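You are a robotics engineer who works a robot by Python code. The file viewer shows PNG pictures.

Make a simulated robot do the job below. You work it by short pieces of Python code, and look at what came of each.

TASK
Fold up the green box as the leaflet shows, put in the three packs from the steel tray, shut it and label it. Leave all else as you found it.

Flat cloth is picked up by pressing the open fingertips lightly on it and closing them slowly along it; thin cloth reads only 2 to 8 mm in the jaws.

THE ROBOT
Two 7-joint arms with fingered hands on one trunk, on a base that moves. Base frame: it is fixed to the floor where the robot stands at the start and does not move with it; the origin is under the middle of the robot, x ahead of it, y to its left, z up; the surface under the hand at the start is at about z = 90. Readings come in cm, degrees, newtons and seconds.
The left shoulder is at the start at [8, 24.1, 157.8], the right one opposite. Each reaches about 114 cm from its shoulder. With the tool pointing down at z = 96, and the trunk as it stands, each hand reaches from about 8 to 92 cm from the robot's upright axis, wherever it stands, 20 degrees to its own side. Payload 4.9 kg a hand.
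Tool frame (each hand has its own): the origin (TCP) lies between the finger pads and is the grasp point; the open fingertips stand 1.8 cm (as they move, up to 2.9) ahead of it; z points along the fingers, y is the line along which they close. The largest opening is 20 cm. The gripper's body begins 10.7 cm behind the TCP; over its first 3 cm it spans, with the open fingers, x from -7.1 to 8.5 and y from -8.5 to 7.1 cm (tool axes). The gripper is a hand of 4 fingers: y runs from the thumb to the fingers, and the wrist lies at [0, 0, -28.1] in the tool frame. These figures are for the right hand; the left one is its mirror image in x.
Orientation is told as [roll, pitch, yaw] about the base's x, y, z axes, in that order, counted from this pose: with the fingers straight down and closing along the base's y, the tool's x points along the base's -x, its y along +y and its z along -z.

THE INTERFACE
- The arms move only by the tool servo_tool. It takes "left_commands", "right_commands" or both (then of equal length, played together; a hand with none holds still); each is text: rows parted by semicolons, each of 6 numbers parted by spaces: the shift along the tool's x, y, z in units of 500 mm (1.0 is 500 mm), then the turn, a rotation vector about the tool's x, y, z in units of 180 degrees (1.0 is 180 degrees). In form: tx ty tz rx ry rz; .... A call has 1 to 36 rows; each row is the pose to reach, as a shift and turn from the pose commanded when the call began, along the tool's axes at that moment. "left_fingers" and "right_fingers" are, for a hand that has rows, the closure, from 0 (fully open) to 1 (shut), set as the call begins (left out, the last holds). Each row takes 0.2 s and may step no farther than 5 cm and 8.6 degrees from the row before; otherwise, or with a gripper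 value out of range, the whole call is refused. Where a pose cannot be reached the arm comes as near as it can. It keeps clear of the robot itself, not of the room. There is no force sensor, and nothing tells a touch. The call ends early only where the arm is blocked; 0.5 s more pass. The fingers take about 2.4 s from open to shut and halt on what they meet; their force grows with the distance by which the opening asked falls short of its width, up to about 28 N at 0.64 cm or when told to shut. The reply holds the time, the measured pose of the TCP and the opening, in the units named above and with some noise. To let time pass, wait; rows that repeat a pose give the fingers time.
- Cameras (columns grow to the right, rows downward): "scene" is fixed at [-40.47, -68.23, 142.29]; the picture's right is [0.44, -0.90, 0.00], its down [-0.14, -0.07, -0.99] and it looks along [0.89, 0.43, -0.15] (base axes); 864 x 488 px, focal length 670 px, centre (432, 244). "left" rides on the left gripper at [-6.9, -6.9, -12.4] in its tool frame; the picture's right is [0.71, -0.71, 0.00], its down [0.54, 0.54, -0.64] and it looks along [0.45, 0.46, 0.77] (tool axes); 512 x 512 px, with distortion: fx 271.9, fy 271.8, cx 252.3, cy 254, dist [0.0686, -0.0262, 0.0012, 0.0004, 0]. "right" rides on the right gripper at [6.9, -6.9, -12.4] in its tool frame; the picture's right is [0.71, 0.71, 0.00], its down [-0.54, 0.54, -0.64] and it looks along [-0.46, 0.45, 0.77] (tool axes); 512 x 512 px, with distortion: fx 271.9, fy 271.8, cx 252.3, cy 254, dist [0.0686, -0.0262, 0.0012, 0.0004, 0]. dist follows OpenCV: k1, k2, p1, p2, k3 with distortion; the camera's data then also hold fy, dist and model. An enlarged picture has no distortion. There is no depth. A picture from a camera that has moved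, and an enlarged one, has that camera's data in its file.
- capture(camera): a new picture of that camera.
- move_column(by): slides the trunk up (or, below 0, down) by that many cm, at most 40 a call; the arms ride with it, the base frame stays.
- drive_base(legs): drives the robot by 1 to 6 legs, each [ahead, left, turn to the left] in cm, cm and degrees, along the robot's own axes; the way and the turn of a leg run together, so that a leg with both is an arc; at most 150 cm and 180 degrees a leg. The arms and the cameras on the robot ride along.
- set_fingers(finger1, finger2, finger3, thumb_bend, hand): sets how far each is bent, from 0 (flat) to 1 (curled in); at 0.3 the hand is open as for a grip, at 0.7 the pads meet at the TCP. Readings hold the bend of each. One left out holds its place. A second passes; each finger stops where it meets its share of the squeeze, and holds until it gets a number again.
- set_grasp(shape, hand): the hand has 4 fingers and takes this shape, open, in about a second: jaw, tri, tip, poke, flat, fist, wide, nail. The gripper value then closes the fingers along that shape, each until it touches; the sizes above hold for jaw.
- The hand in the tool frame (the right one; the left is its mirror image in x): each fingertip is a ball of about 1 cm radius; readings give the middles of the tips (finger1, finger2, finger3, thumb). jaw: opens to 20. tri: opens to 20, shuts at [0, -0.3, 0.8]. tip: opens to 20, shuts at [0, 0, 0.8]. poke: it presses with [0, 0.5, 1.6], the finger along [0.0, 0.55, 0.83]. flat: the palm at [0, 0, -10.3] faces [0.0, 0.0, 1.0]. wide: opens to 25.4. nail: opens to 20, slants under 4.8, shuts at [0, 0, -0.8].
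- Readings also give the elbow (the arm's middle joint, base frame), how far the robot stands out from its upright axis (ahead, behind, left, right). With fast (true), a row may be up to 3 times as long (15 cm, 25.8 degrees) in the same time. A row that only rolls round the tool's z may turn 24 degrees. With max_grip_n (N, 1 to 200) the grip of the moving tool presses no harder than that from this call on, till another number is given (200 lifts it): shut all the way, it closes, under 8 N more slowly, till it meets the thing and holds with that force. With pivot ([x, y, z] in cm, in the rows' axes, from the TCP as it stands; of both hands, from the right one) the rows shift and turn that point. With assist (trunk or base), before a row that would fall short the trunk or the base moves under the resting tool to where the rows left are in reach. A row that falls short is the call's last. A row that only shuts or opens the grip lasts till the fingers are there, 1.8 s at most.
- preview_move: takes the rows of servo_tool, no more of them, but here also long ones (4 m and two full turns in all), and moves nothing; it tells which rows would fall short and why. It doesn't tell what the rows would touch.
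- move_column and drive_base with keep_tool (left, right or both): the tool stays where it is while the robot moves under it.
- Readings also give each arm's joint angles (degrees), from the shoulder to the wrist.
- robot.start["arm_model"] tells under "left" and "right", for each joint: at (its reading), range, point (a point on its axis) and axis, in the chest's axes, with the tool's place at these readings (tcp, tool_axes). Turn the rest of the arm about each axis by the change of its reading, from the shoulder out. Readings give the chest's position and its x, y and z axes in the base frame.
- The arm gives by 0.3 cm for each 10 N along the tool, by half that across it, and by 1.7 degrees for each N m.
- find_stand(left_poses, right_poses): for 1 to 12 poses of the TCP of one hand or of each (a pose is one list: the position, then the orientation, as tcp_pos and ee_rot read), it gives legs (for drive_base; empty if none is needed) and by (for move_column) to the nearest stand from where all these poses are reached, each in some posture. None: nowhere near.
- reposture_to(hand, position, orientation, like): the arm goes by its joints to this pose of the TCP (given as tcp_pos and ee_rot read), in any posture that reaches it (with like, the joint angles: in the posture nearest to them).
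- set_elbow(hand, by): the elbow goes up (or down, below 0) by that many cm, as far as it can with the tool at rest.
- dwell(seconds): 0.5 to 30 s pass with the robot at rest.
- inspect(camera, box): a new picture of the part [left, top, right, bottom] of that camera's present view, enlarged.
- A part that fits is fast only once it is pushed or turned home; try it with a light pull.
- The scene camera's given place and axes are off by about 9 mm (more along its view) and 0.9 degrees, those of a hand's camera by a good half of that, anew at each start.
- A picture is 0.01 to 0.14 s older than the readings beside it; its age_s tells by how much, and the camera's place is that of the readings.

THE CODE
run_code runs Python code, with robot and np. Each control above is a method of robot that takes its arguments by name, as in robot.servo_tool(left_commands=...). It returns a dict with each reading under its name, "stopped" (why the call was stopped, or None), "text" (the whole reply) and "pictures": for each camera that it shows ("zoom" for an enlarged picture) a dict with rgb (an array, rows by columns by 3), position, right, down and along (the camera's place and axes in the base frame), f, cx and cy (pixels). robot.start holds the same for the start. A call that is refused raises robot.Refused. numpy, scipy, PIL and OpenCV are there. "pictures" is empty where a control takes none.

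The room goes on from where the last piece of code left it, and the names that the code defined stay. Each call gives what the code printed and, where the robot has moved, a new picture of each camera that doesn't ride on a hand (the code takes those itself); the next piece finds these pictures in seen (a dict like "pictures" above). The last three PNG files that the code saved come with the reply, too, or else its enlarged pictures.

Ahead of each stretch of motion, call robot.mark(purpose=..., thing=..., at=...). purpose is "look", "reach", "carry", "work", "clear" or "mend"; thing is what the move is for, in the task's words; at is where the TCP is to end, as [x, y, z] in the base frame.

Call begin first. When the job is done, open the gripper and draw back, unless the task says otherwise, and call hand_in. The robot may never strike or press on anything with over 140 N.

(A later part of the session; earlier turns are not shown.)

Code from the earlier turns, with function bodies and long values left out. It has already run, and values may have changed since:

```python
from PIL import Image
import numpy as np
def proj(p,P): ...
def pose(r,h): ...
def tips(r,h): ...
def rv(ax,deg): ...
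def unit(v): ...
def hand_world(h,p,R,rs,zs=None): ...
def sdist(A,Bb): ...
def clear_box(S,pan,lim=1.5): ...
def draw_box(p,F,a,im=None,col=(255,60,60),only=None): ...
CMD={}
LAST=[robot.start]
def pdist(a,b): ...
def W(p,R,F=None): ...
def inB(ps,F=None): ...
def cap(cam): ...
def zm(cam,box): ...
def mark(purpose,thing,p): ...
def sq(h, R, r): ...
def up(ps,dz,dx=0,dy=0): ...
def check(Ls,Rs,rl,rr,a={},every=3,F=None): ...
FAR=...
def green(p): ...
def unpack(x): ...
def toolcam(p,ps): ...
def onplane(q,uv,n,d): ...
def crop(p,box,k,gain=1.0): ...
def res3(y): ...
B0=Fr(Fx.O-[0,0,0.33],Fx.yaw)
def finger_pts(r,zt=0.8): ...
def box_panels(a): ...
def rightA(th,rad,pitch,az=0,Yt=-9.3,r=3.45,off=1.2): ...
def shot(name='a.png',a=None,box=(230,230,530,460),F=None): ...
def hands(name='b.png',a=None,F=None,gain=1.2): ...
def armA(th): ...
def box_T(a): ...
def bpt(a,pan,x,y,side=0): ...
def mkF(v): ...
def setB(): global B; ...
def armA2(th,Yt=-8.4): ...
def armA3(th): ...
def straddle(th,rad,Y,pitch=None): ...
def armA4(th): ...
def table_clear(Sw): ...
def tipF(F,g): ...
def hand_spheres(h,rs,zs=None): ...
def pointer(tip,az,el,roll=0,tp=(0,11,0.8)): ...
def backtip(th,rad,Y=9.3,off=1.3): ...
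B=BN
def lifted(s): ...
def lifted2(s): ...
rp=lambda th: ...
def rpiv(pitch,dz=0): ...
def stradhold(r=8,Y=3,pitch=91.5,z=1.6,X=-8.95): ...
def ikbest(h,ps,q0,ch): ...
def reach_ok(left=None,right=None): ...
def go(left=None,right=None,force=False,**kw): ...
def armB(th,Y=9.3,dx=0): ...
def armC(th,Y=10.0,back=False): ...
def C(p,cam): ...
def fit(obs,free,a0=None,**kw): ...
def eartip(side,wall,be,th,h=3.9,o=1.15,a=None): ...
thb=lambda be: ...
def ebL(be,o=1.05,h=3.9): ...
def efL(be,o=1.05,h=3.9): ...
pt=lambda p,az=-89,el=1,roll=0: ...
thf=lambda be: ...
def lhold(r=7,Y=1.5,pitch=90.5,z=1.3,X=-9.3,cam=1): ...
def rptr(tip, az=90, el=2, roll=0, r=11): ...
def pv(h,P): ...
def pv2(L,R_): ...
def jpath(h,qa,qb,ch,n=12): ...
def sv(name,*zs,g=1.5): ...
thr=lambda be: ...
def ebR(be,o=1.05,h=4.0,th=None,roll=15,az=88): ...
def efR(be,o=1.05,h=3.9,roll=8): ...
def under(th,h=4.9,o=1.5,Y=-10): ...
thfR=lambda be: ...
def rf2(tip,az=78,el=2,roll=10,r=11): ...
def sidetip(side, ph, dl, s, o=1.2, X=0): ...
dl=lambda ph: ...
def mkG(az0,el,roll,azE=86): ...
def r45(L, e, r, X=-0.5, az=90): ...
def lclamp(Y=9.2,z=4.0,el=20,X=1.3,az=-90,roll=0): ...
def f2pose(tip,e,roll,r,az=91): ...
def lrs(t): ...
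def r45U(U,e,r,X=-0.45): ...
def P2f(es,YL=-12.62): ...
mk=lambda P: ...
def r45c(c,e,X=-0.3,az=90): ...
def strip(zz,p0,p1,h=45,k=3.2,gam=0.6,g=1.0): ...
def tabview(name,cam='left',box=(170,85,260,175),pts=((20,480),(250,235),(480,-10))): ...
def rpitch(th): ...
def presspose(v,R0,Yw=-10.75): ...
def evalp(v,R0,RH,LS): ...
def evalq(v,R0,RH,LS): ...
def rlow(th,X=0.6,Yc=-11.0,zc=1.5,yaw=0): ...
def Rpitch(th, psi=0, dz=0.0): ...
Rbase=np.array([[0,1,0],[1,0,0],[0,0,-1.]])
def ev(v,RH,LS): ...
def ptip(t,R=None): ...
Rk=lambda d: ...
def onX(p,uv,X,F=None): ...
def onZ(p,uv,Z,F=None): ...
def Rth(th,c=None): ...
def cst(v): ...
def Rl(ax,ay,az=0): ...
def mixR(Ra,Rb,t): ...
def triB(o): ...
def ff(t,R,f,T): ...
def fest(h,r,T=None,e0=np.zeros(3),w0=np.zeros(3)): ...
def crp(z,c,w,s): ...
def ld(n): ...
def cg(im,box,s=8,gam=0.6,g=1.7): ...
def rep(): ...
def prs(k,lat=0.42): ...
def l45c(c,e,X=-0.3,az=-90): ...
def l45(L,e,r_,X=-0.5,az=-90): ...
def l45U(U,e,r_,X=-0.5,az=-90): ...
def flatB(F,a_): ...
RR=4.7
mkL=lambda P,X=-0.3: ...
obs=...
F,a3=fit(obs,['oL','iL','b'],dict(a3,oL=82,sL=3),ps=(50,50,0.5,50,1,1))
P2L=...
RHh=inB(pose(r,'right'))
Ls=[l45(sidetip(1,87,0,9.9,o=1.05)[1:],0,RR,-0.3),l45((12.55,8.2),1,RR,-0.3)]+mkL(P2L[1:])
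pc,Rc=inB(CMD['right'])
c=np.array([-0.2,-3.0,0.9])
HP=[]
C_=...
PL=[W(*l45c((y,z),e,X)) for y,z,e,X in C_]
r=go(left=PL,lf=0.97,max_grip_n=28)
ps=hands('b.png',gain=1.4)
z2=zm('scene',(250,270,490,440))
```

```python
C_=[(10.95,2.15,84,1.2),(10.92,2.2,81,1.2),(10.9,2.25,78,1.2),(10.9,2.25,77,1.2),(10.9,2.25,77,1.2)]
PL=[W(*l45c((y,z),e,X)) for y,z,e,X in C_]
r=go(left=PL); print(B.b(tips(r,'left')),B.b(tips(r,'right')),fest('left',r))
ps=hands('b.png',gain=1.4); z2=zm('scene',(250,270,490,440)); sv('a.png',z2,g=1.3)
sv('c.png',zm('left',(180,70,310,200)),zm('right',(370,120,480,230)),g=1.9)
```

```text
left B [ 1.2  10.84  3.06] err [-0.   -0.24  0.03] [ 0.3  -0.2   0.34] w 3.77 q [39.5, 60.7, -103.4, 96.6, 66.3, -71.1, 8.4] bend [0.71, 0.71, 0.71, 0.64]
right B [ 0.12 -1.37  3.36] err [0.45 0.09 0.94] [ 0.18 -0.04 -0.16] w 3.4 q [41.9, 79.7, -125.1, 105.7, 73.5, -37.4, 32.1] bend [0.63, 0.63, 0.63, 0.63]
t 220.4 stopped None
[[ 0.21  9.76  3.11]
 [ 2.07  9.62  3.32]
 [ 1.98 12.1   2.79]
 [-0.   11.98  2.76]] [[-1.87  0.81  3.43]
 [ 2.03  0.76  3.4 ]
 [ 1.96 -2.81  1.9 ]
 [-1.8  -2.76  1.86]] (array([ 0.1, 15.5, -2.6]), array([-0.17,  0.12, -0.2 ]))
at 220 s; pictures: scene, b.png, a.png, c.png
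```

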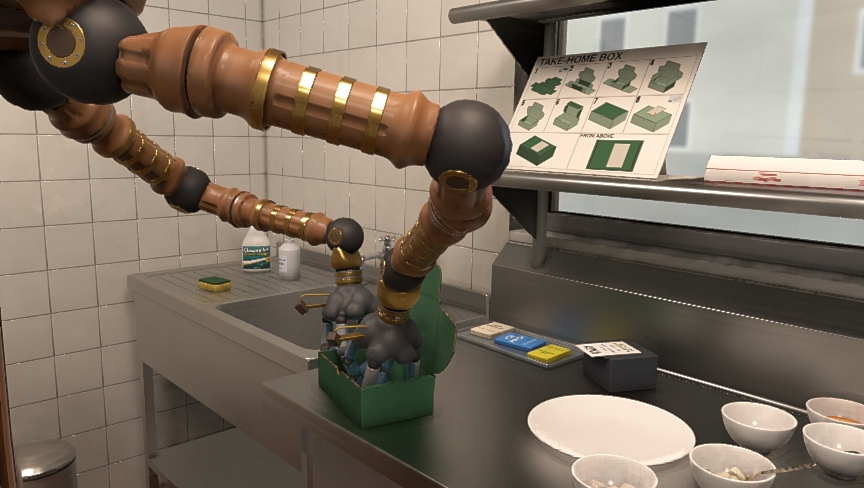

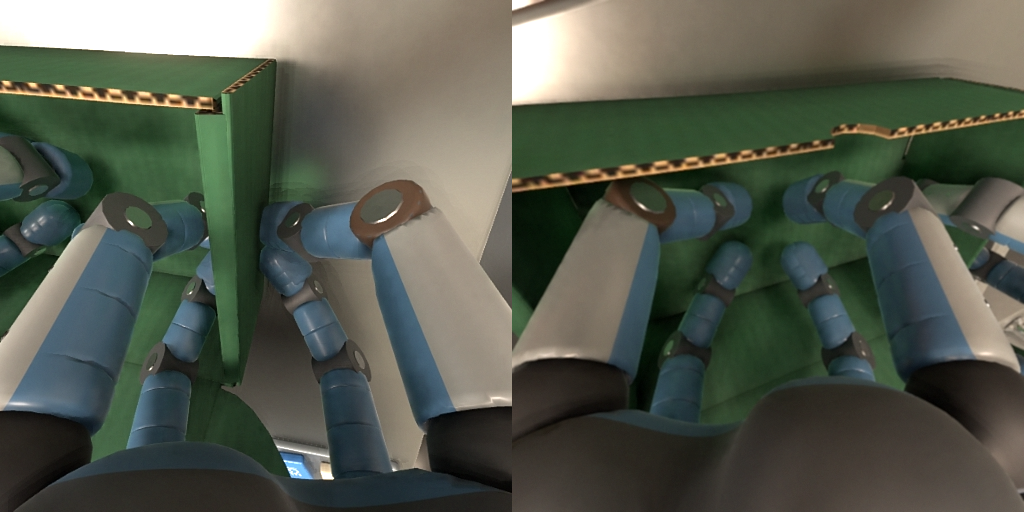

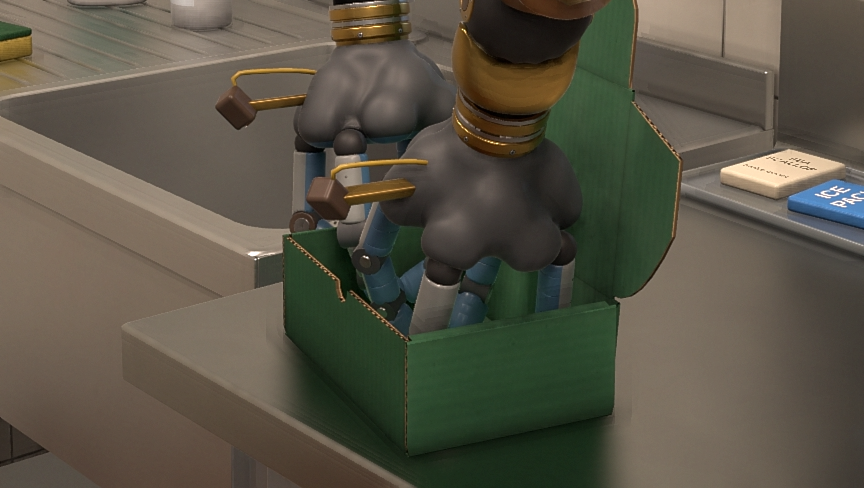

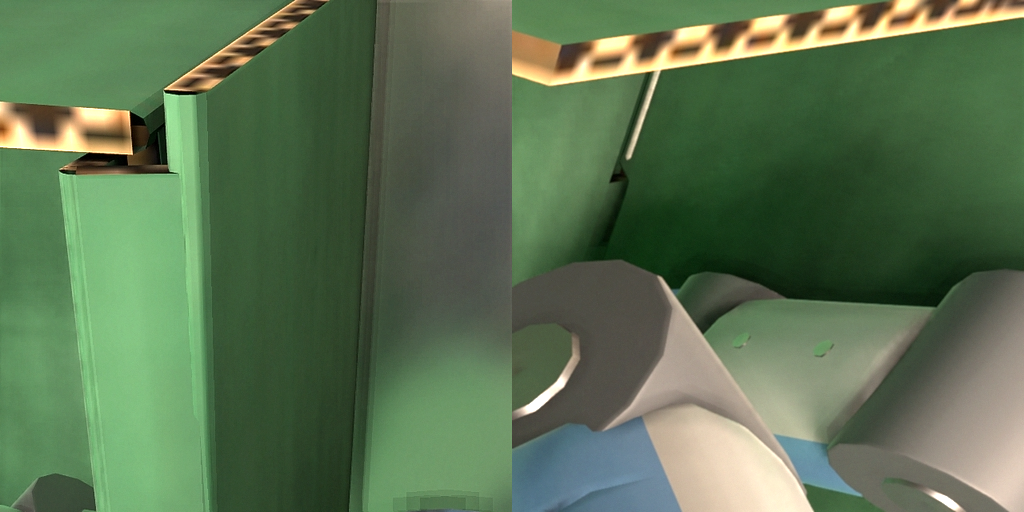

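```python
zt=zm('right',(385,130,425,170)); zq=zm('left',(180,70,310,200)); Image.fromarray(cg(zt['rgb'].astype(float),(0,0,512,512),2,g=1.4)).save('c.png')
obs=[(z2,(407,456),'oR',-7.2,-11.3,-1),(z2,(408,344),'oR',-7.2,-18.4,-1),(z2,(286,237),'efL',-14.2,11,0),(z2,(613,413),'oR',7.2,-11.3,-1),(z2,(618,305),'oR',7.2,-18.4,-1),(z2,(286,333),'oL',-7.2,11.3,0),
(ps[0],(276,59),'oL',-7.2,11.3,-1),(zq,(200,93),'oL',-7.2,18.4,-1),(zq,(131,112),'efL',-14.2,11,-1),(z2,(683,160),'dR',25.2,-16.4,0)]
a3=dict(a3,oL=90,sL=77,iL=103)
F,a3=fit(obs,['oL','b'],a3,ps=(50,50,0.5,50,1,1)); setB()
tl=B.b(tips(r,'left')); print(tl,tl.mean(0)); pl=inB(pose(r,'left')); cL=tl.mean(0); thL=np.degrees(np.arctan2(-pl[1][1,2],-pl[1][2,2])); print(thL)
print('strip corner',onZ(zq,(62,173),7.8),onZ(zq,(176,172),7.6))
def Lth(th,c): Q=rv([1,0,0],thL-th); return np.array(c)+Q@(pl[0]-cL),Q@pl[1]
print(Lth(0,cL)[1][:,2])
TR=np.array([0,11,0.8])
def Rr(ax,ay,az=0): return rv([0,0,1],az)@rv([1,0,0],ax)@rv([0,1,0],ay)@Rbase
def rtip(t,R,T=TR): return np.array(t,float)-R@T,R
for th in(2,4,6):
    LH=hand_world('left',*Lth(th,cL-[0,0,0.2]),1.5); out=[]
    for ax in(-4,0,4,8):
        for ay in(0,4,8,12):
            for az in(-15,0,15,30):
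                R=Rr(ax,ay,az); d=R@unit(np.array([0,5.5,11.8])); tilt=np.degrees(np.arccos(-d[2]))
                if abs(d[1])<0.16: out.append((round(float(sdist(hand_world('right',*rtip([-6.2,10.55,9.0],R),11),LH)),2),round(tilt),ax,ay,az,d.round(2).tolist()))
    for lim in(16,20,24): print(th,sorted([o for o in out if o[1]<=lim])[::-1][:2])
```

```text
pose [-1.27 -2.81 -0.03 -7.47 -0.11  0.13] {'oL': (np.float64(88.0), np.float64(1.1)), 'b': (np.float64(84.3), np.float64(0.5))} res mm [1.1 0.3 2.8 2.  2.5 2.9 1.8 1.2 1.5 1. ]
[[ 0.19  9.73  3.11]
 [ 2.06  9.59  3.32]
 [ 1.96 12.07  2.79]
 [-0.02 11.95  2.76]] [ 1.05 10.84  2.99]
12.702559465478892
strip corner [-7.01 10.9   7.8 ] [-7.   11.53  7.6 ]
[ 0.  0. -1.]
2 [(-0.89, 15, 8, 12, 0, [0.22, 0.14, -0.96]), (-1.02, 15, 8, 12, -15, [0.25, 0.07, -0.96])]
2 [(-0.8, 19, 8, 8, 0, [0.29, 0.13, -0.95]), (-0.89, 15, 8, 12, 0, [0.22, 0.14, -0.96])]
2 [(-0.8, 19, 8, 8, 0, [0.29, 0.13, -0.95]), (-0.81, 21, 4, 4, 15, [0.33, 0.16, -0.93])]
4 [(-0.42, 15, 8, 12, 0, [0.22, 0.14, -0.96]), (-0.56, 15, 8, 12, -15, [0.25, 0.07, -0.96])]
4 [(-0.36, 19, 8, 8, 0, [0.29, 0.13, -0.95]), (-0.42, 15, 8, 12, 0, [0.22, 0.14, -0.96])]
4 [(-0.36, 19, 8, 8, 0, [0.29, 0.13, -0.95]), (-0.42, 15, 8, 12, 0, [0.22, 0.14, -0.96])]
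6 [(0.05, 15, 8, 12, 0, [0.22, 0.14, -0.96]), (-0.09, 15, 8, 12, -15, [0.25, 0.07, -0.96])]
6 [(0.1, 19, 8, 8, 0, [0.29, 0.13, -0.95]), (0.05, 15, 8, 12, 0, [0.22, 0.14, -0.96])]
6 [(0.1, 19, 8, 8, 0, [0.29, 0.13, -0.95]), (0.05, 15, 8, 12, 0, [0.22, 0.14, -0.96])]
at 220 s; pictures: c.png
```

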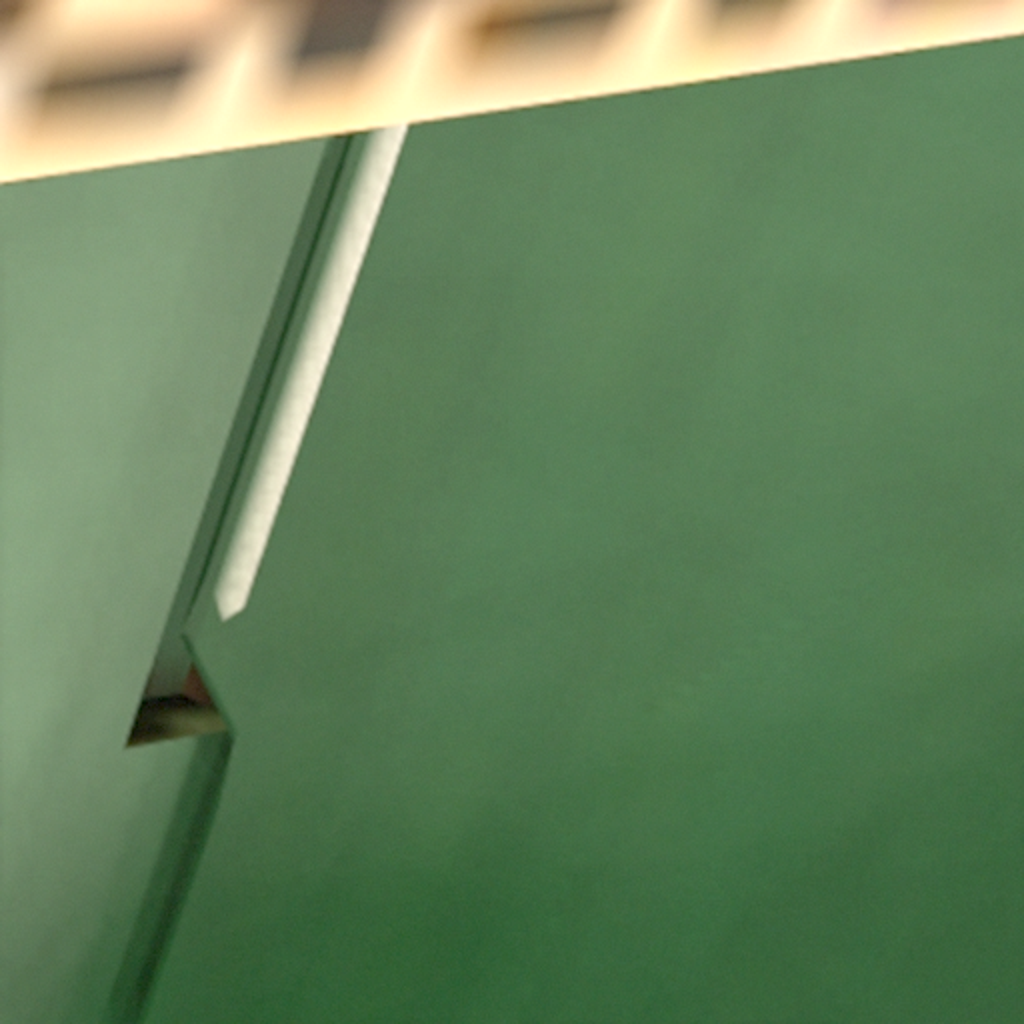

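```python
for th in(7,9):
    LH=hand_world('left',*Lth(th,[1.15,10.84,1.72]),1.5); out=[]
    for ax in(-4,0,4,8):
        for ay in(0,4,8,12):
            for az in(-15,0,15,30):
                R=Rr(ax,ay,az); d=R@unit(np.array([0,5.5,11.8])); tilt=np.degrees(np.arccos(-d[2]))
                if abs(d[1])<0.14: out.append((round(float(sdist(hand_world('right',*rtip([-6.2,10.6,9.0],R),11),LH)),2),round(tilt),ax,ay,az,d.round(2).tolist()))
    for lim in(14,18,22,26): print(th,sorted([o for o in out if o[1]<=lim])[::-1][:2])
```

```text
7 [(-0.29, 14, 4, 12, 15, [0.2, 0.12, -0.97]), (-0.33, 14, 4, 12, 0, [0.22, 0.07, -0.97])]
7 [(0.16, 15, 8, 12, 0, [0.22, 0.14, -0.96]), (0.05, 15, 8, 12, -15, [0.25, 0.07, -0.96])]
7 [(0.19, 22, 8, 4, 0, [0.36, 0.13, -0.92]), (0.16, 15, 8, 12, 0, [0.22, 0.14, -0.96])]
7 [(0.19, 22, 8, 4, 0, [0.36, 0.13, -0.92]), (0.16, 15, 8, 12, 0, [0.22, 0.14, -0.96])]
9 [(0.18, 14, 4, 12, 0, [0.22, 0.07, -0.97]), (0.12, 14, 4, 12, 15, [0.2, 0.12, -0.97])]
9 [(0.48, 15, 8, 12, -15, [0.25, 0.07, -0.96]), (0.25, 15, 8, 12, 0, [0.22, 0.14, -0.96])]
9 [(0.66, 22, 8, 4, 0, [0.36, 0.13, -0.92]), (0.62, 19, 8, 8, 0, [0.29, 0.13, -0.95])]
9 [(0.66, 22, 8, 4, 0, [0.36, 0.13, -0.92]), (0.62, 19, 8, 8, 0, [0.29, 0.13, -0.95])]
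at 220 s; pictures: none, as the robot has not moved
```

```python
PL=[W(*Lth(t,[1.1,10.86,z])) for t,z in((11.5,2.55),(10,2.1),(8.8,1.6),(8,1.2),(8,1.1),(8,1.1),(8,1.1))]
pc,Rc=inB(CMD['right']); RP_=Rr(6,8,0); Rm=lambda u:mixR(Rc,RP_,u)
PR=[CMD['right']]*3+[W(pc+[0,-0.1,2.2],Rc),W(pc+[-0.1,-0.3,5.5],Rm(0.03)),W(pc+[-0.6,-0.3,8.6],Rm(0.12)),W(pc+[-2.6,0.0,10.2],Rm(0.25))]
check([W(*Lth(8,[1.1,10.86,1.72]))],PR,1.5,2.8,a=a3,every=1)
mark('work','green box: press the left inner wall down',PL[-1][0])
r=go(left=PL,right=PR); print(B.b(tips(r,'left')),fest('left',r))
ps=hands('b.png',gain=1.4); z2=zm('scene',(250,270,490,440)); sv('a.png',z2,g=1.3)
uv=proj(ps[1],B.w(np.array([[-3.75,10.5,0.5],[3.75,10.5,0.5]]))); print(uv); c=uv.mean(0)
zt=zm('right',(int(c[0]-45),int(c[1]-45),int(c[0]+45),int(c[1]+45))); zq=zm('left',(190,70,320,200)); sv('c.png',zq,zt,g=1.9)
```

```text
0 hh 3.7 tabL -0.3 tabR -0.2 L {'base': -0.5, 'back': 1.1, 'lid': 1.2, 'efL': -0.5, 'ebL': -0.7, 'dL': 1.5, 'oL': -0.8, 'iL': -0.3} R {'base': -0.6, 'front': 0.5, 'efR': 1.1, 'ebR': 1.0, 'oR': 1.2, 'sR': 0.5, 'iR': 0.5}
1 hh 3.7 tabL -0.3 tabR -0.2 L {'base': -0.5, 'back': 1.1, 'lid': 1.2, 'efL': -0.5, 'ebL': -0.7, 'dL': 1.5, 'oL': -0.8, 'iL': -0.3} R {'base': -0.6, 'front': 0.5, 'efR': 1.1, 'ebR': 1.0, 'oR': 1.2, 'sR': 0.5, 'iR': 0.5}
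2 hh 3.7 tabL -0.3 tabR -0.2 L {'base': -0.5, 'back': 1.1, 'lid': 1.2, 'efL': -0.5, 'ebL': -0.7, 'dL': 1.5, 'oL': -0.8, 'iL': -0.3} R {'base': -0.6, 'front': 0.5, 'efR': 1.1, 'ebR': 1.0, 'oR': 1.2, 'sR': 0.5, 'iR': 0.5}
3 hh 4.1 tabL -0.3 tabR 2.0 L {'base': -0.5, 'back': 1.1, 'lid': 1.2, 'efL': -0.5, 'ebL': -0.7, 'dL': 1.5, 'oL': -0.8, 'iL': -0.3} R {'front': 0.5, 'efR': 1.5, 'sR': 1.0, 'iR': 1.0}
4 hh 4.6 tabL -0.3 tabR 5.3 L {'base': -0.5, 'back': 1.1, 'lid': 1.2, 'efL': -0.5, 'ebL': -0.7, 'dL': 1.5, 'oL': -0.8, 'iL': -0.3} R {}
5 hh 4.7 tabL -0.3 tabR 8.3 L {'base': -0.5, 'back': 1.1, 'lid': 1.2, 'efL': -0.5, 'ebL': -0.7, 'dL': 1.5, 'oL': -0.8, 'iL': -0.3} R {}
6 hh 4.7 tabL -0.3 tabR 10.0 L {'base': -0.5, 'back': 1.1, 'lid': 1.2, 'efL': -0.5, 'ebL': -0.7, 'dL': 1.5, 'oL': -0.8, 'iL': -0.3} R {}
left B [ 1.19 10.72  2.58] err [-0.04 -0.11  1.42] [-0.2  -0.18 -0.09] w 4.02 q [36.1, 62.0, -104.3, 95.5, 64.3, -72.9, 11.7] bend [0.71, 0.72, 0.72, 0.63]
right B [-2.93 -1.71 12.73] err [ 0.05 -0.23  0.11] [ 0.4 -0.2 -0.1] w 3.56 q [42.5, 87.7, -119.3, 117.0, 75.4, -46.8, 51.8] bend [0.63, 0.63, 0.63, 0.63]
t 222.8 stopped None
[[ 0.37  9.57  2.74]
 [ 1.73  9.52  2.82]
 [ 1.65 11.91  2.63]
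 [ 0.13 11.86  2.4 ]] (array([  2.3,  13.8, -48.7]), array([0.12, 0.11, 0.06]))
[[332.54 126.25]
 [332.86 196.41]]
at 223 s; pictures: scene, b.png, a.png, c.png
```

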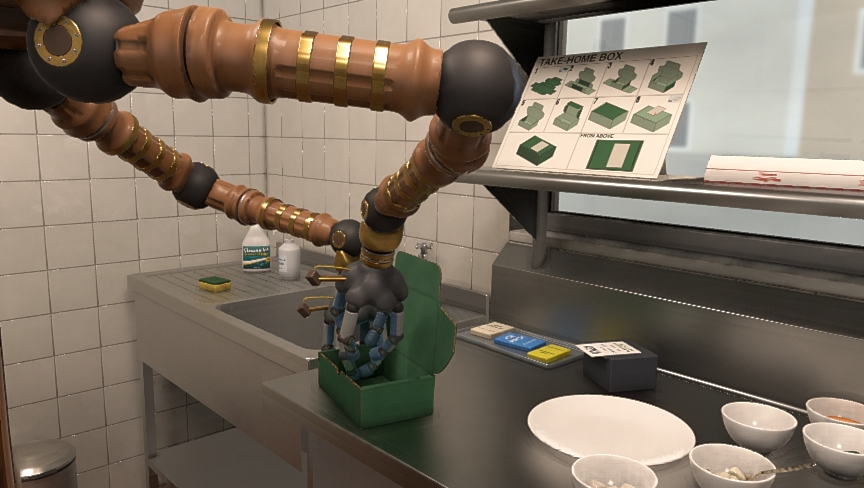

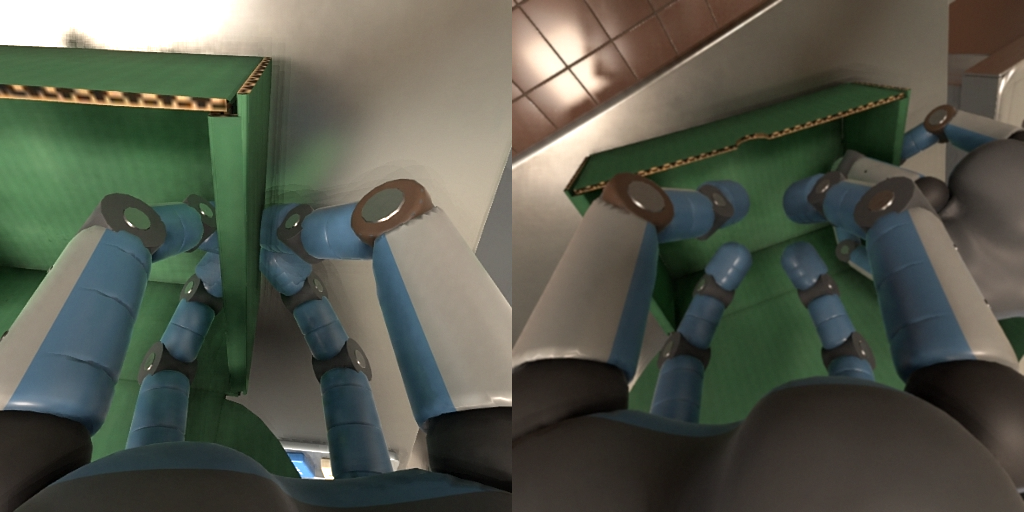

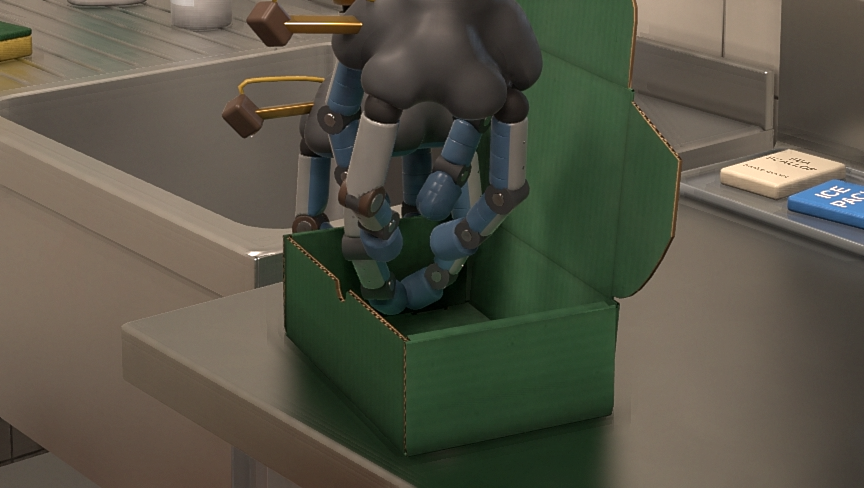

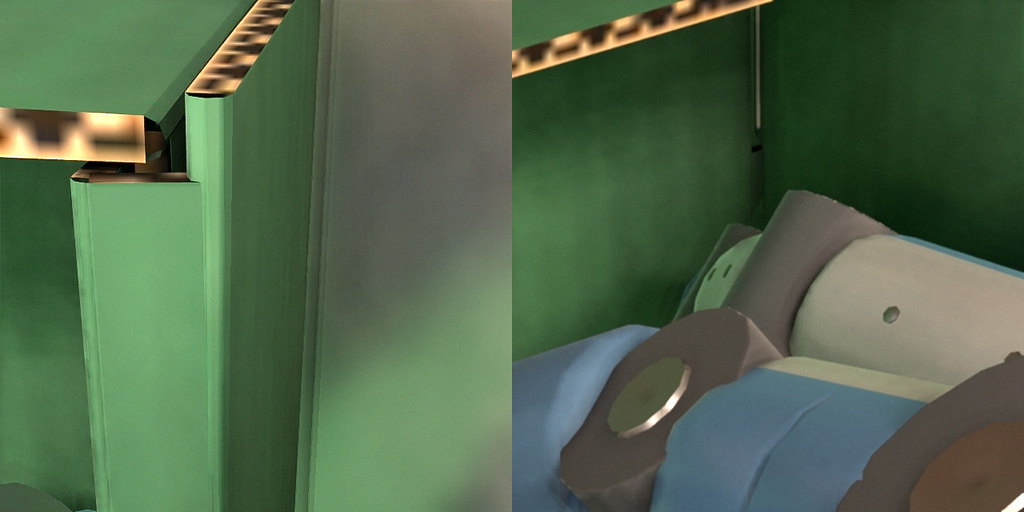

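```python
LHa=pose(r,'left'); pc,Rc=inB(CMD['right']); pe=rtip([-6.35,10.45,10.1],RP_)[0]; print(pc,pe)
way=[(pc+[-2.2,0.3,0.4],0.12),(pc+[-5.2,0.9,0.5],0.27),(pc+[-8.3,2.0,0.3],0.43),(pc+[-11.2,3.7,0.2],0.6),(pe+[-1.6,-5.6,1.0],0.76),(pe+[-2.2,-3.4,1.0],0.9),(pe+[-2.0,-1.6,0.9],1),(pe+[-1.4,-0.5,0.7],1),(pe+[-0.6,-0.1,0.35],1),(pe,1)]
PR=[W(p,mixR(Rc,RP_,u)) for p,u in way]
print([np.round(pdist(x,y),1).tolist() for x,y in zip([CMD['right']]+PR,PR)])
for i,pr_ in enumerate(PR):
    rr=min(11,2.8+0.9*(i+1.5)); A=hand_world('right',*pr_,rr); print(i,rr,round(sdist(A,hand_world('left',*LHa,1.5)),1),clear_box(np.c_[B.b(A[:,:3]),A[:,3]],box_panels(a3)))
print(pv('right',PR))
```

```text
[-2.98 -1.49 12.61] [-17.13  10.21  12.41]
[[2.3, 4.5], [3.1, 5.6], [3.3, 6.0], [3.4, 6.4], [5.2, 6.0], [2.3, 5.2], [1.8, 3.7], [1.3, 0.0], [1.0, 0.0], [0.7, 0.0]]
0 4.15 4.7 {}
1 5.05 3.9 {}
2 5.949999999999999 3.3 {}
3 6.85 2.8 {}
4 7.75 4.0 {}
5 8.65 2.4 {}
6 9.55 1.1 {}
7 10.45 0.3 {}
8 11 0.4 {'sL': 1.5, 'iL': 1.5}
9 11 0.2 {'front': 1.5, 'oL': 1.5, 'sL': 1.1, 'iL': 1.1}
every row is in reach
at 223 s; pictures: scene
```

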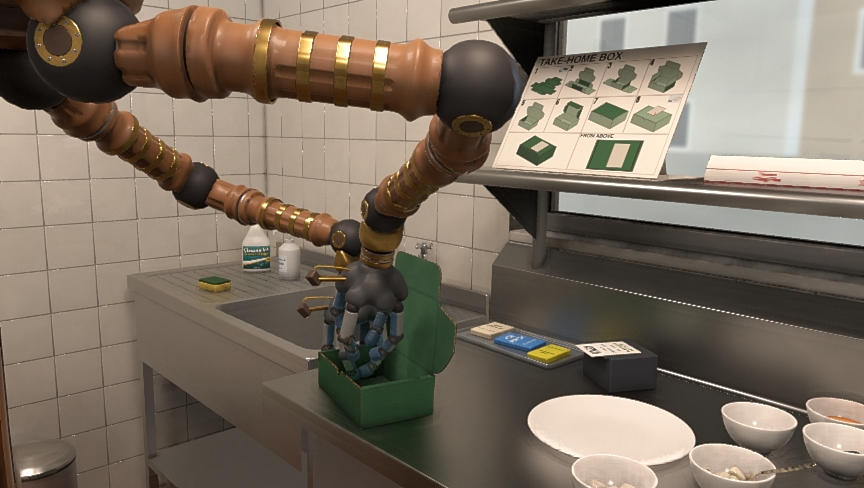

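```python
pe=rtip([-6.35,10.25,10.0],RP_)[0]
way=[(pc+[-2.3,0.3,0.3],0.12),(pc+[-5.4,1.0,0.4],0.27),(pc+[-8.8,2.2,0.3],0.43),(pc+[-12.0,3.9,0.3],0.6),(pe+[-0.5,-5.4,0.8],0.76),(pe+[-1.6,-3.4,0.9],0.9),(pe+[-1.7,-1.8,0.8],1),(pe+[-1.2,-0.7,0.6],1),(pe+[-0.5,-0.15,0.3],1),(pe,1)]
PR=[W(p,mixR(Rc,RP_,u)) for p,u in way]
mark('reach','green box: top of the left wall',PR[-1][0])
r=go(right=PR,rf=0.0); print(r['right_fingertips'],B.b(tips(r,'right'))[1],B.b(tips(r,'left')),fest('left',r),fest('right',r))
ps=hands('b.png',gain=1.4); z2=zm('scene',(250,270,490,440)); sv('a.png',z2,g=1.3)
uv=proj(ps[1],B.w(np.array([-6.8,10.7,8.4])))[0]; zl=zm('right',(int(uv[0]-50),int(uv[1]-50),int(uv[0]+50),int(uv[1]+50))); zq=zm('left',(140,70,300,230)); sv('c.png',zq,zl,g=1.9)
```

```text
left B [ 1.19 10.72  2.55] err [-0.04 -0.11  1.39] [-0.34 -0.32 -0.17] w 4.01 q [36.2, 62.1, -104.1, 95.8, 64.5, -73.1, 11.8] bend [0.71, 0.72, 0.72, 0.63]
right B [-16.88   9.78  12.36] err [ 0.25 -0.23  0.05] [ 0.1  -0.   -0.24] w 19.94 q [22.2, 79.6, -112.3, 118.1, 75.7, -67.5, 106.4] bend [0.3, 0.3, 0.3, 0.3]
t 225.6 stopped None
[[11.02, -0.02, 0.76], [-0.04, 10.89, 0.8], [-10.99, 0.02, 0.75], [-0.05, -10.99, 0.73]] [-6.21  9.94 10.06] [[ 0.37  9.57  2.71]
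 [ 1.73  9.52  2.79]
 [ 1.65 11.91  2.6 ]
 [ 0.13 11.86  2.37]] (array([  2.2,  13.8, -47.7]), array([0.2 , 0.19, 0.1 ])) (array([-16.1,  14.9,   0.3]), array([-0.06,  0.  ,  0.14]))
at 226 s; pictures: scene, b.png, a.png, c.png
```

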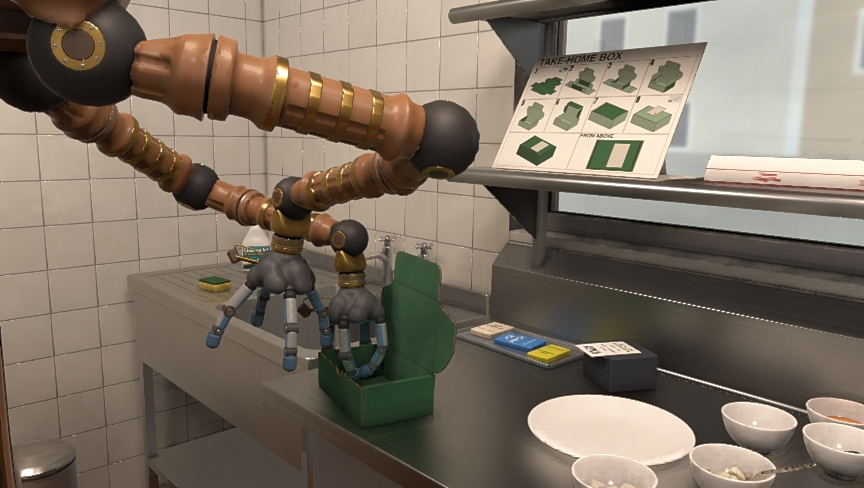

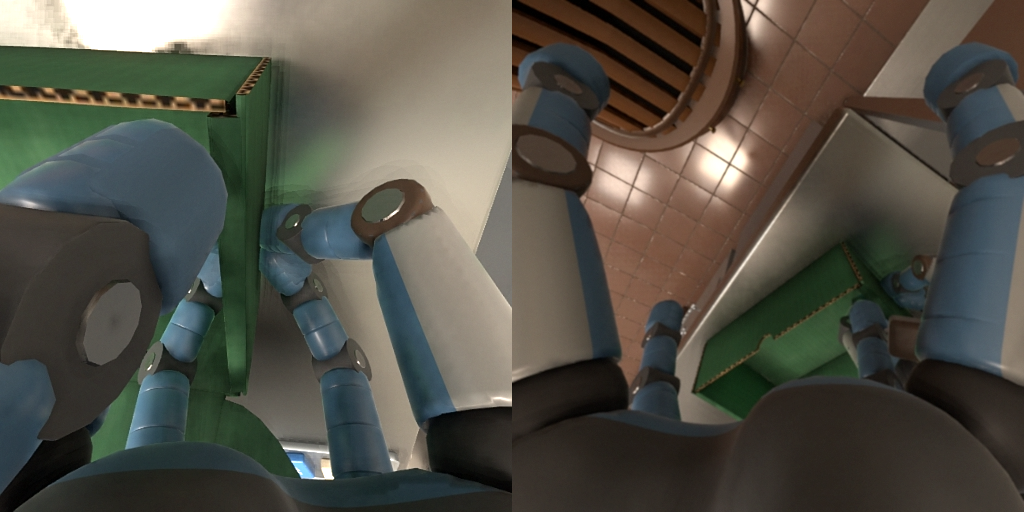

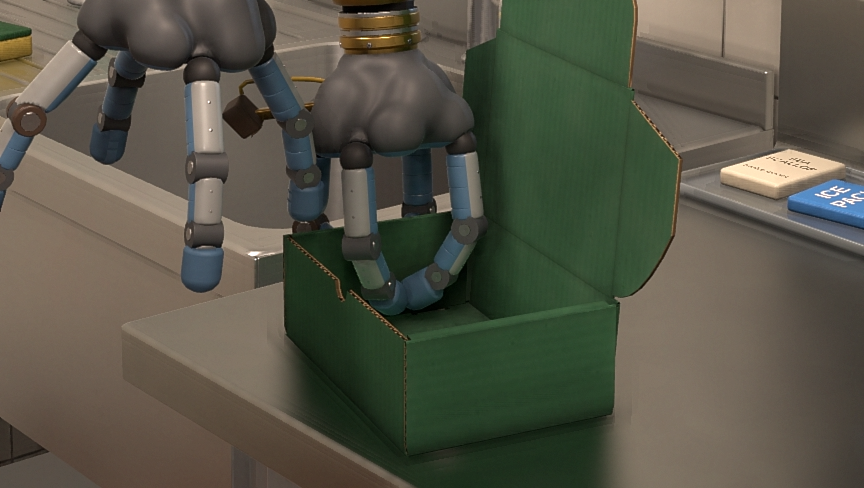

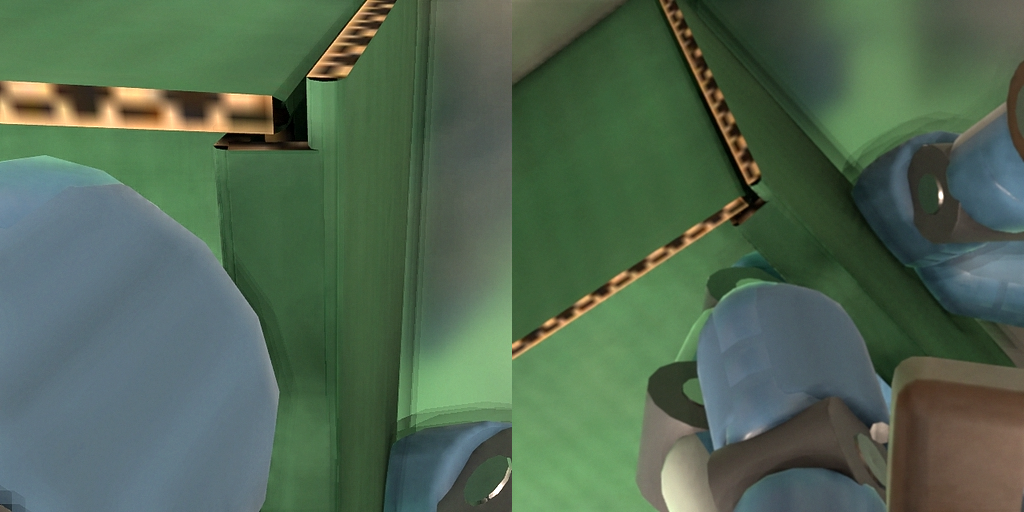

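```python
print(triB([(zq,(216,149)),(zl,(221,224))]),triB([(zq,(317,150)),(zl,(254,203))]),triB([(zq,(273,134)),(zl,(236,206))]))
print(triB([(ps[0],(165,185)),(zl,(266,362))]),B.b(tips(r,'right'))[1],proj(zl,tips(r,'right')[1]),proj(ps[0],tips(r,'right')[1]))
print(B.b(ps[0]['position']),B.b(ps[1]['position']))
```

```text
(array([-6.85, 10.45,  7.25]), ([0.1, 0.1],)) (array([-6.92, 11.18,  7.39]), ([0.15, 0.15],)) (array([-6.97, 10.86,  7.24]), ([0.12, 0.12],))
(array([-6.21, 10.1 ,  9.63]), ([0.22, 0.22],)) [-6.21  9.94 10.06] [[269.65 372.75]] [[135.21 201.73]]
[-8.64 12.52 13.94] [-22.46  15.41  26.45]
at 226 s; pictures: none, as the robot has not moved
```

```python
TR=np.array(r['right_fingertips'][1]); pc,Rc=inB(CMD['right']); offR=B.b(tips(r,'right')[1])-(pc+Rc@TR); print(offR)
RP2=Rr(8,8,0); tC=np.array([-6.15,10.5,8.85])-offR
prs=lambda k:W(*ff(tC-[0,0,0.005*k],RP2,np.array([0.25,0.03,-1])*k,TR))
PR=[W(*ff(tC+[0,-0.1,0.45],RP2,[0,0,0],TR))]+[prs(k) for k in(4,18,32,45,55,55)]
zq0=zq
mark('work','green box: press the left inner wall down',PR[-1][0])
try: r=go(right=PR,quiet=True)
except RuntimeError as e: r=LAST[0]; print('ERR',e)
print(r['clock'],r['right_fingertips'][1],B.b(tips(r,'right'))[1],B.b(tips(r,'left')),fest('left',r),fest('right',r))
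z2=zm('scene',(250,270,490,440)); sv('a.png',z2,g=1.3)
uv=proj(cap('right'),B.w(np.array([-6.8,10.7,8.0])))[0]; zl=zm('right',(int(uv[0]-35),int(uv[1]-35),int(uv[0]+35),int(uv[1]+35))); zq=zm('left',(140,70,300,230)); sv('c.png',zq0,zq,zl,g=1.9)
```

```text
[ 0.25 -0.27  0.05]
!! right is off by 1.9544036672102465 7.813252445867205 allow a turn about the tool's z of: [80.0, -260.0]
trunk travel left (down, up): [-52.9, 31.1]
robot x, y, heading: [17.52, 29.55, -26.7]
stands out: [69.1, 30.0, 52.0, 45.4]
chest position: [17.62, 29.65, 150.94]
chest axes: [[0.8953, -0.4455, 0.0006], [0.4455, 0.8953, -0.0012], [0.0, 0.0013, 1.0]]
227.5 [0.52, 11.31, 0.6] [-6.09 11.92  8.72] [[ 0.52 10.06  2.69]
 [ 1.88 10.01  2.71]
 [ 1.8  12.4   2.5 ]
 [ 0.28 12.35  2.27]] (array([ -7.6, -18.6, -42.3]), array([0.49, 0.15, 0.14])) (array([ 20.4, -32. , -70.5]), array([-1.36,  4.39,  0.02]))
at 227 s; pictures: scene, a.png, c.png
```

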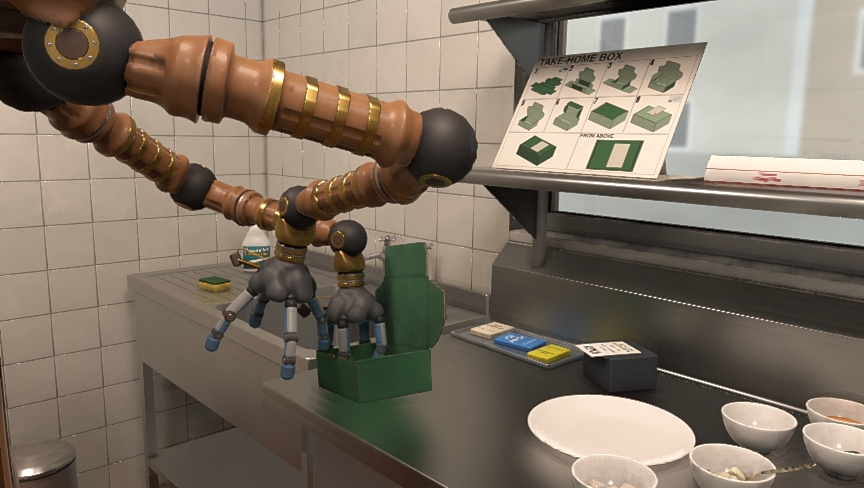

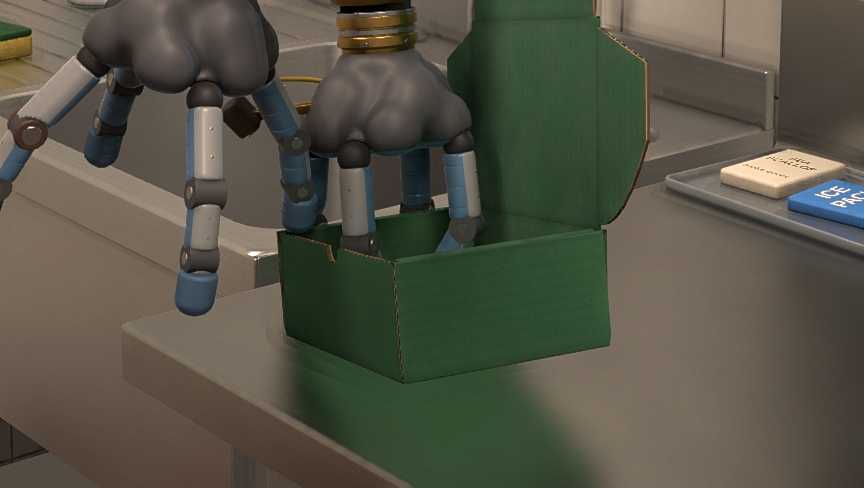

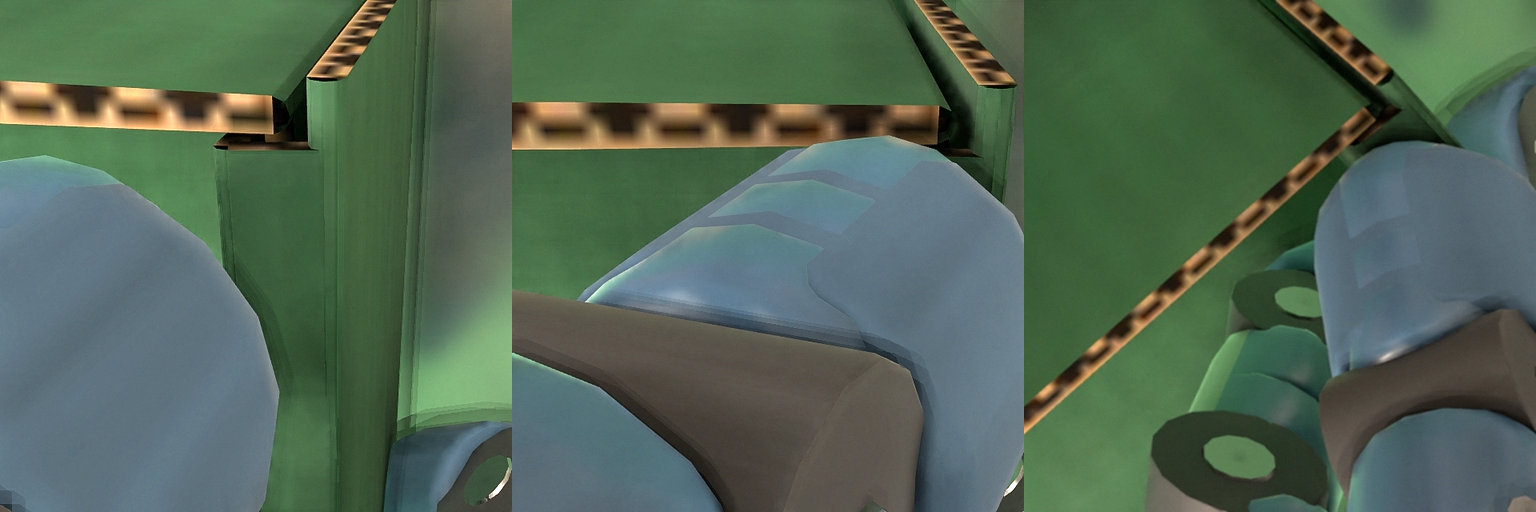

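```python
pR=cap('right'); u=proj(pR,(lambda z_:z_['position']+10*(z_['along']+z_['right']*(345-z_['cx'])/z_['f']+z_['down']*(125-z_['cy'])/z_['f']))(zl))[0]; print(u)
zb=zm('right',(int(u[0]-14),int(u[1]-14),int(u[0]+14),int(u[1]+14))); za=zm('left',(260,90,310,140)); sv('c.png',za,zb,g=2.4)
zs=zm('scene',(305,290,375,370)); sv('a.png',zs,g=1.6)
```

```text
[354.   298.04]
at 227 s; pictures: c.png, a.png
```

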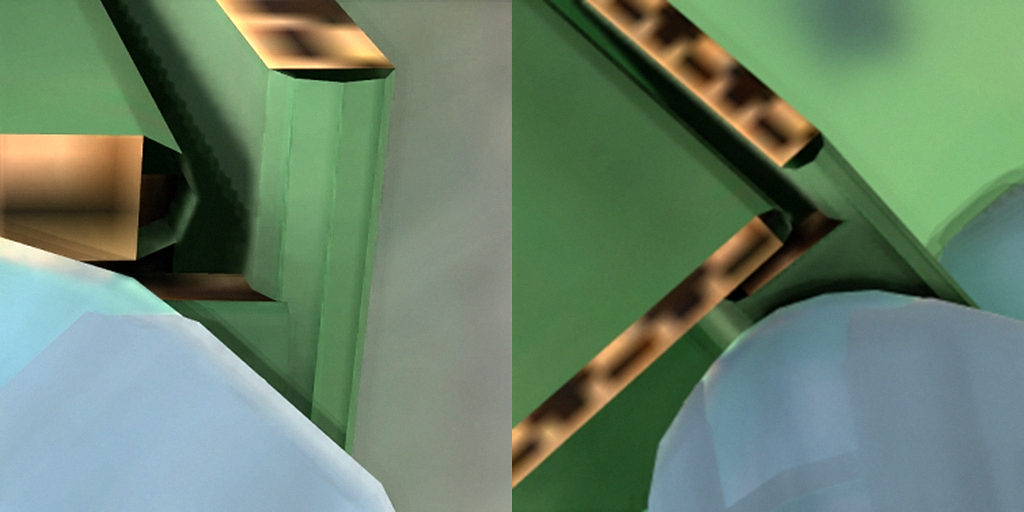

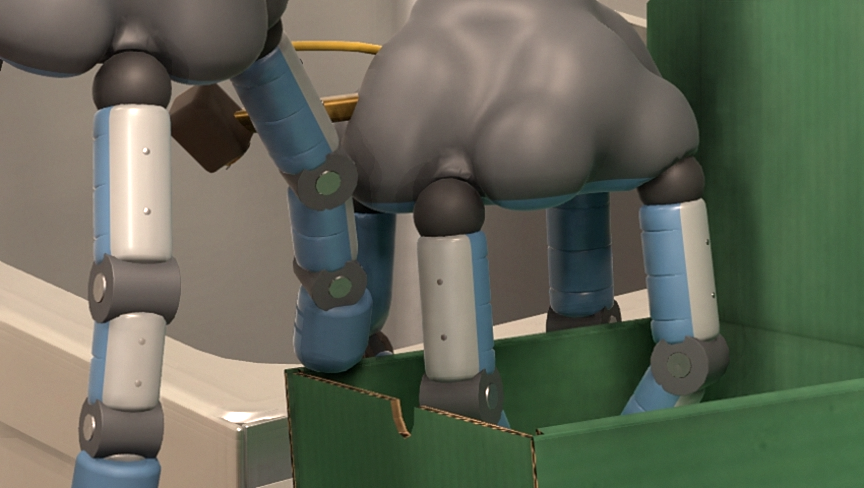

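```python
prs=lambda k,dy:W(*ff(tC+[0,dy,-0.005*k],RP2,np.array([0.25,0.03,-1])*k,TR))
PR=[prs(55,-0.5),prs(57,-1.0),prs(61,-1.4),prs(64,-1.55),prs(64,-1.55)]
try: r=go(right=PR,quiet=True)
except RuntimeError as e: r=LAST[0]; print('ERR',e)
print(r['clock'],r['right_fingertips'][1],B.b(tips(r,'right'))[1],B.b(tips(r,'left')),fest('left',r),fest('right',r))
z2=zm('scene',(250,270,490,440)); sv('a.png',z2,g=1.3)
u=proj(cap('right'),B.w(np.array([-7.0,10.9,7.4])))[0]; zb=zm('right',(int(u[0]-18),int(u[1]-18),int(u[0]+18),int(u[1]+18))); zq=zm('left',(140,70,300,230)); sv('c.png',zq,zb,g=2.2)
```

```text
!! right is off by 2.6610645302478004 8.10628098089647 ow a turn about the tool's z of: [80.0, -260.0]
trunk travel left (down, up): [-52.9, 31.1]
robot x, y, heading: [17.52, 29.53, -26.7]
stands out: [69.0, 30.0, 51.4, 46.9]
chest position: [17.61, 29.62, 151.22]
chest axes: [[0.8952, -0.4456, 0.0003], [0.4456, 0.8952, -0.0009], [0.0002, 0.0009, 1.0]]
229.0 [0.19, 11.69, 0.46] [-6.07 10.38  8.81] [[ 0.59  9.72  2.64]
 [ 2.15  9.62  2.63]
 [ 1.86 12.02  2.39]
 [ 0.37 11.92  2.4 ]] (array([-12.1,   3.4, -42.6]), array([ 0.11,  0.19, -0.01])) (array([ 46.6, -44.9, -97.6]), array([-1.59,  4.48, -0.41]))
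at 229 s; pictures: scene, a.png, c.png
```

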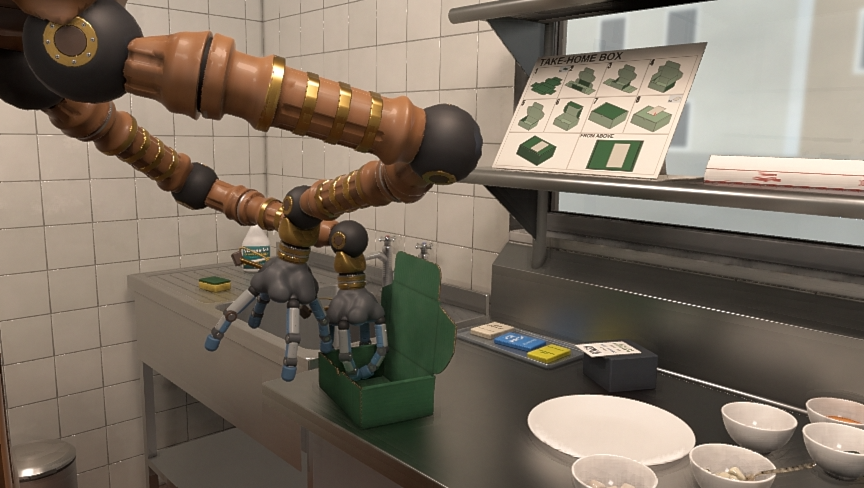

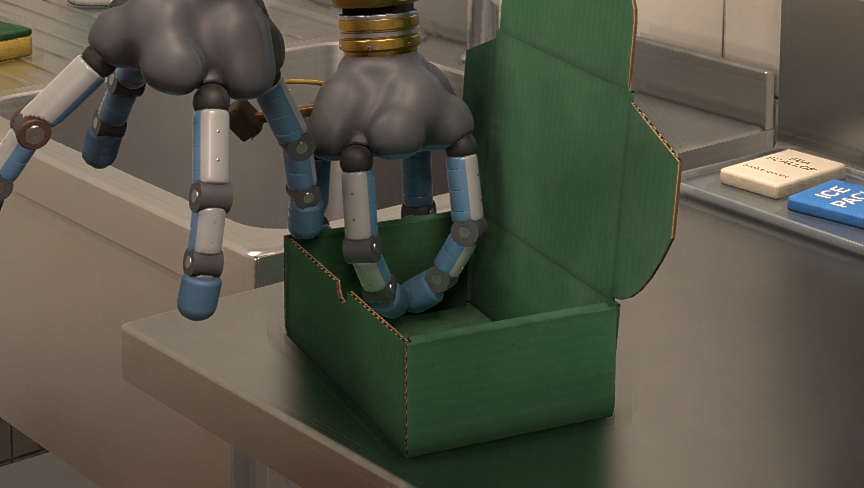

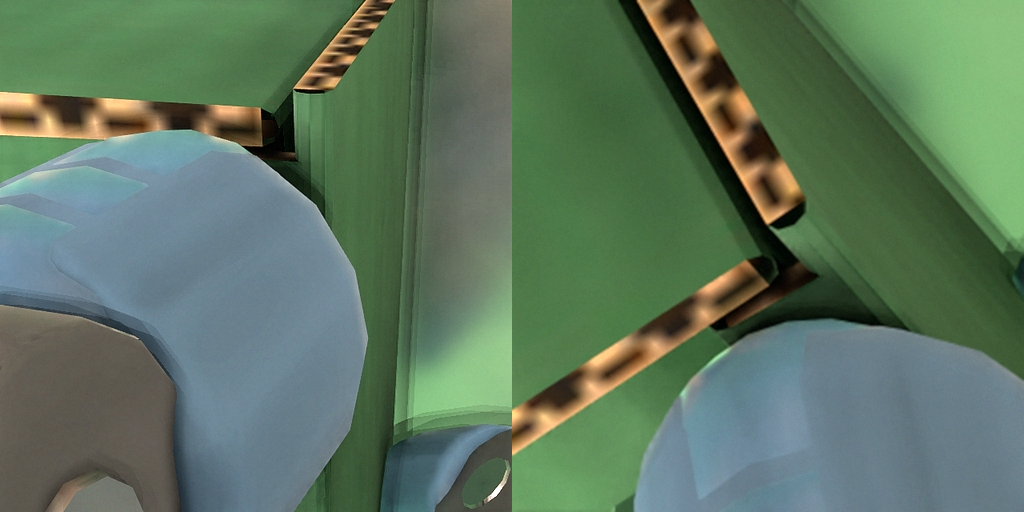

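```python
print({k:(v_['rgb'].shape,B0.b(v_['position']).round(1)) for k,v_ in FAR.items()})
St=zm('scene',(445,305,595,390)); sv('a.png',St,g=1.3)
Image.fromarray(np.hstack([np.clip(FAR[k]['rgb']*1.2,0,255).astype(np.uint8) for k in('tray','label')])).save('b.png')
Image.fromarray(np.hstack([np.clip(FAR[k]['rgb']*1.2,0,255).astype(np.uint8) for k in('shelf','all')])).save('c.png')
```

```text
{'tray': ((512, 512, 3), array([-32.2, -11.3,  17. ])), 'label': ((512, 512, 3), array([-32.2, -11.3,  17. ])), 'shelf': ((512, 512, 3), array([-32.2, -11.3,  17. ])), 'all': ((512, 512, 3), array([-32.2, -11.3,  17. ]))}
at 229 s; pictures: a.png, b.png, c.png
```

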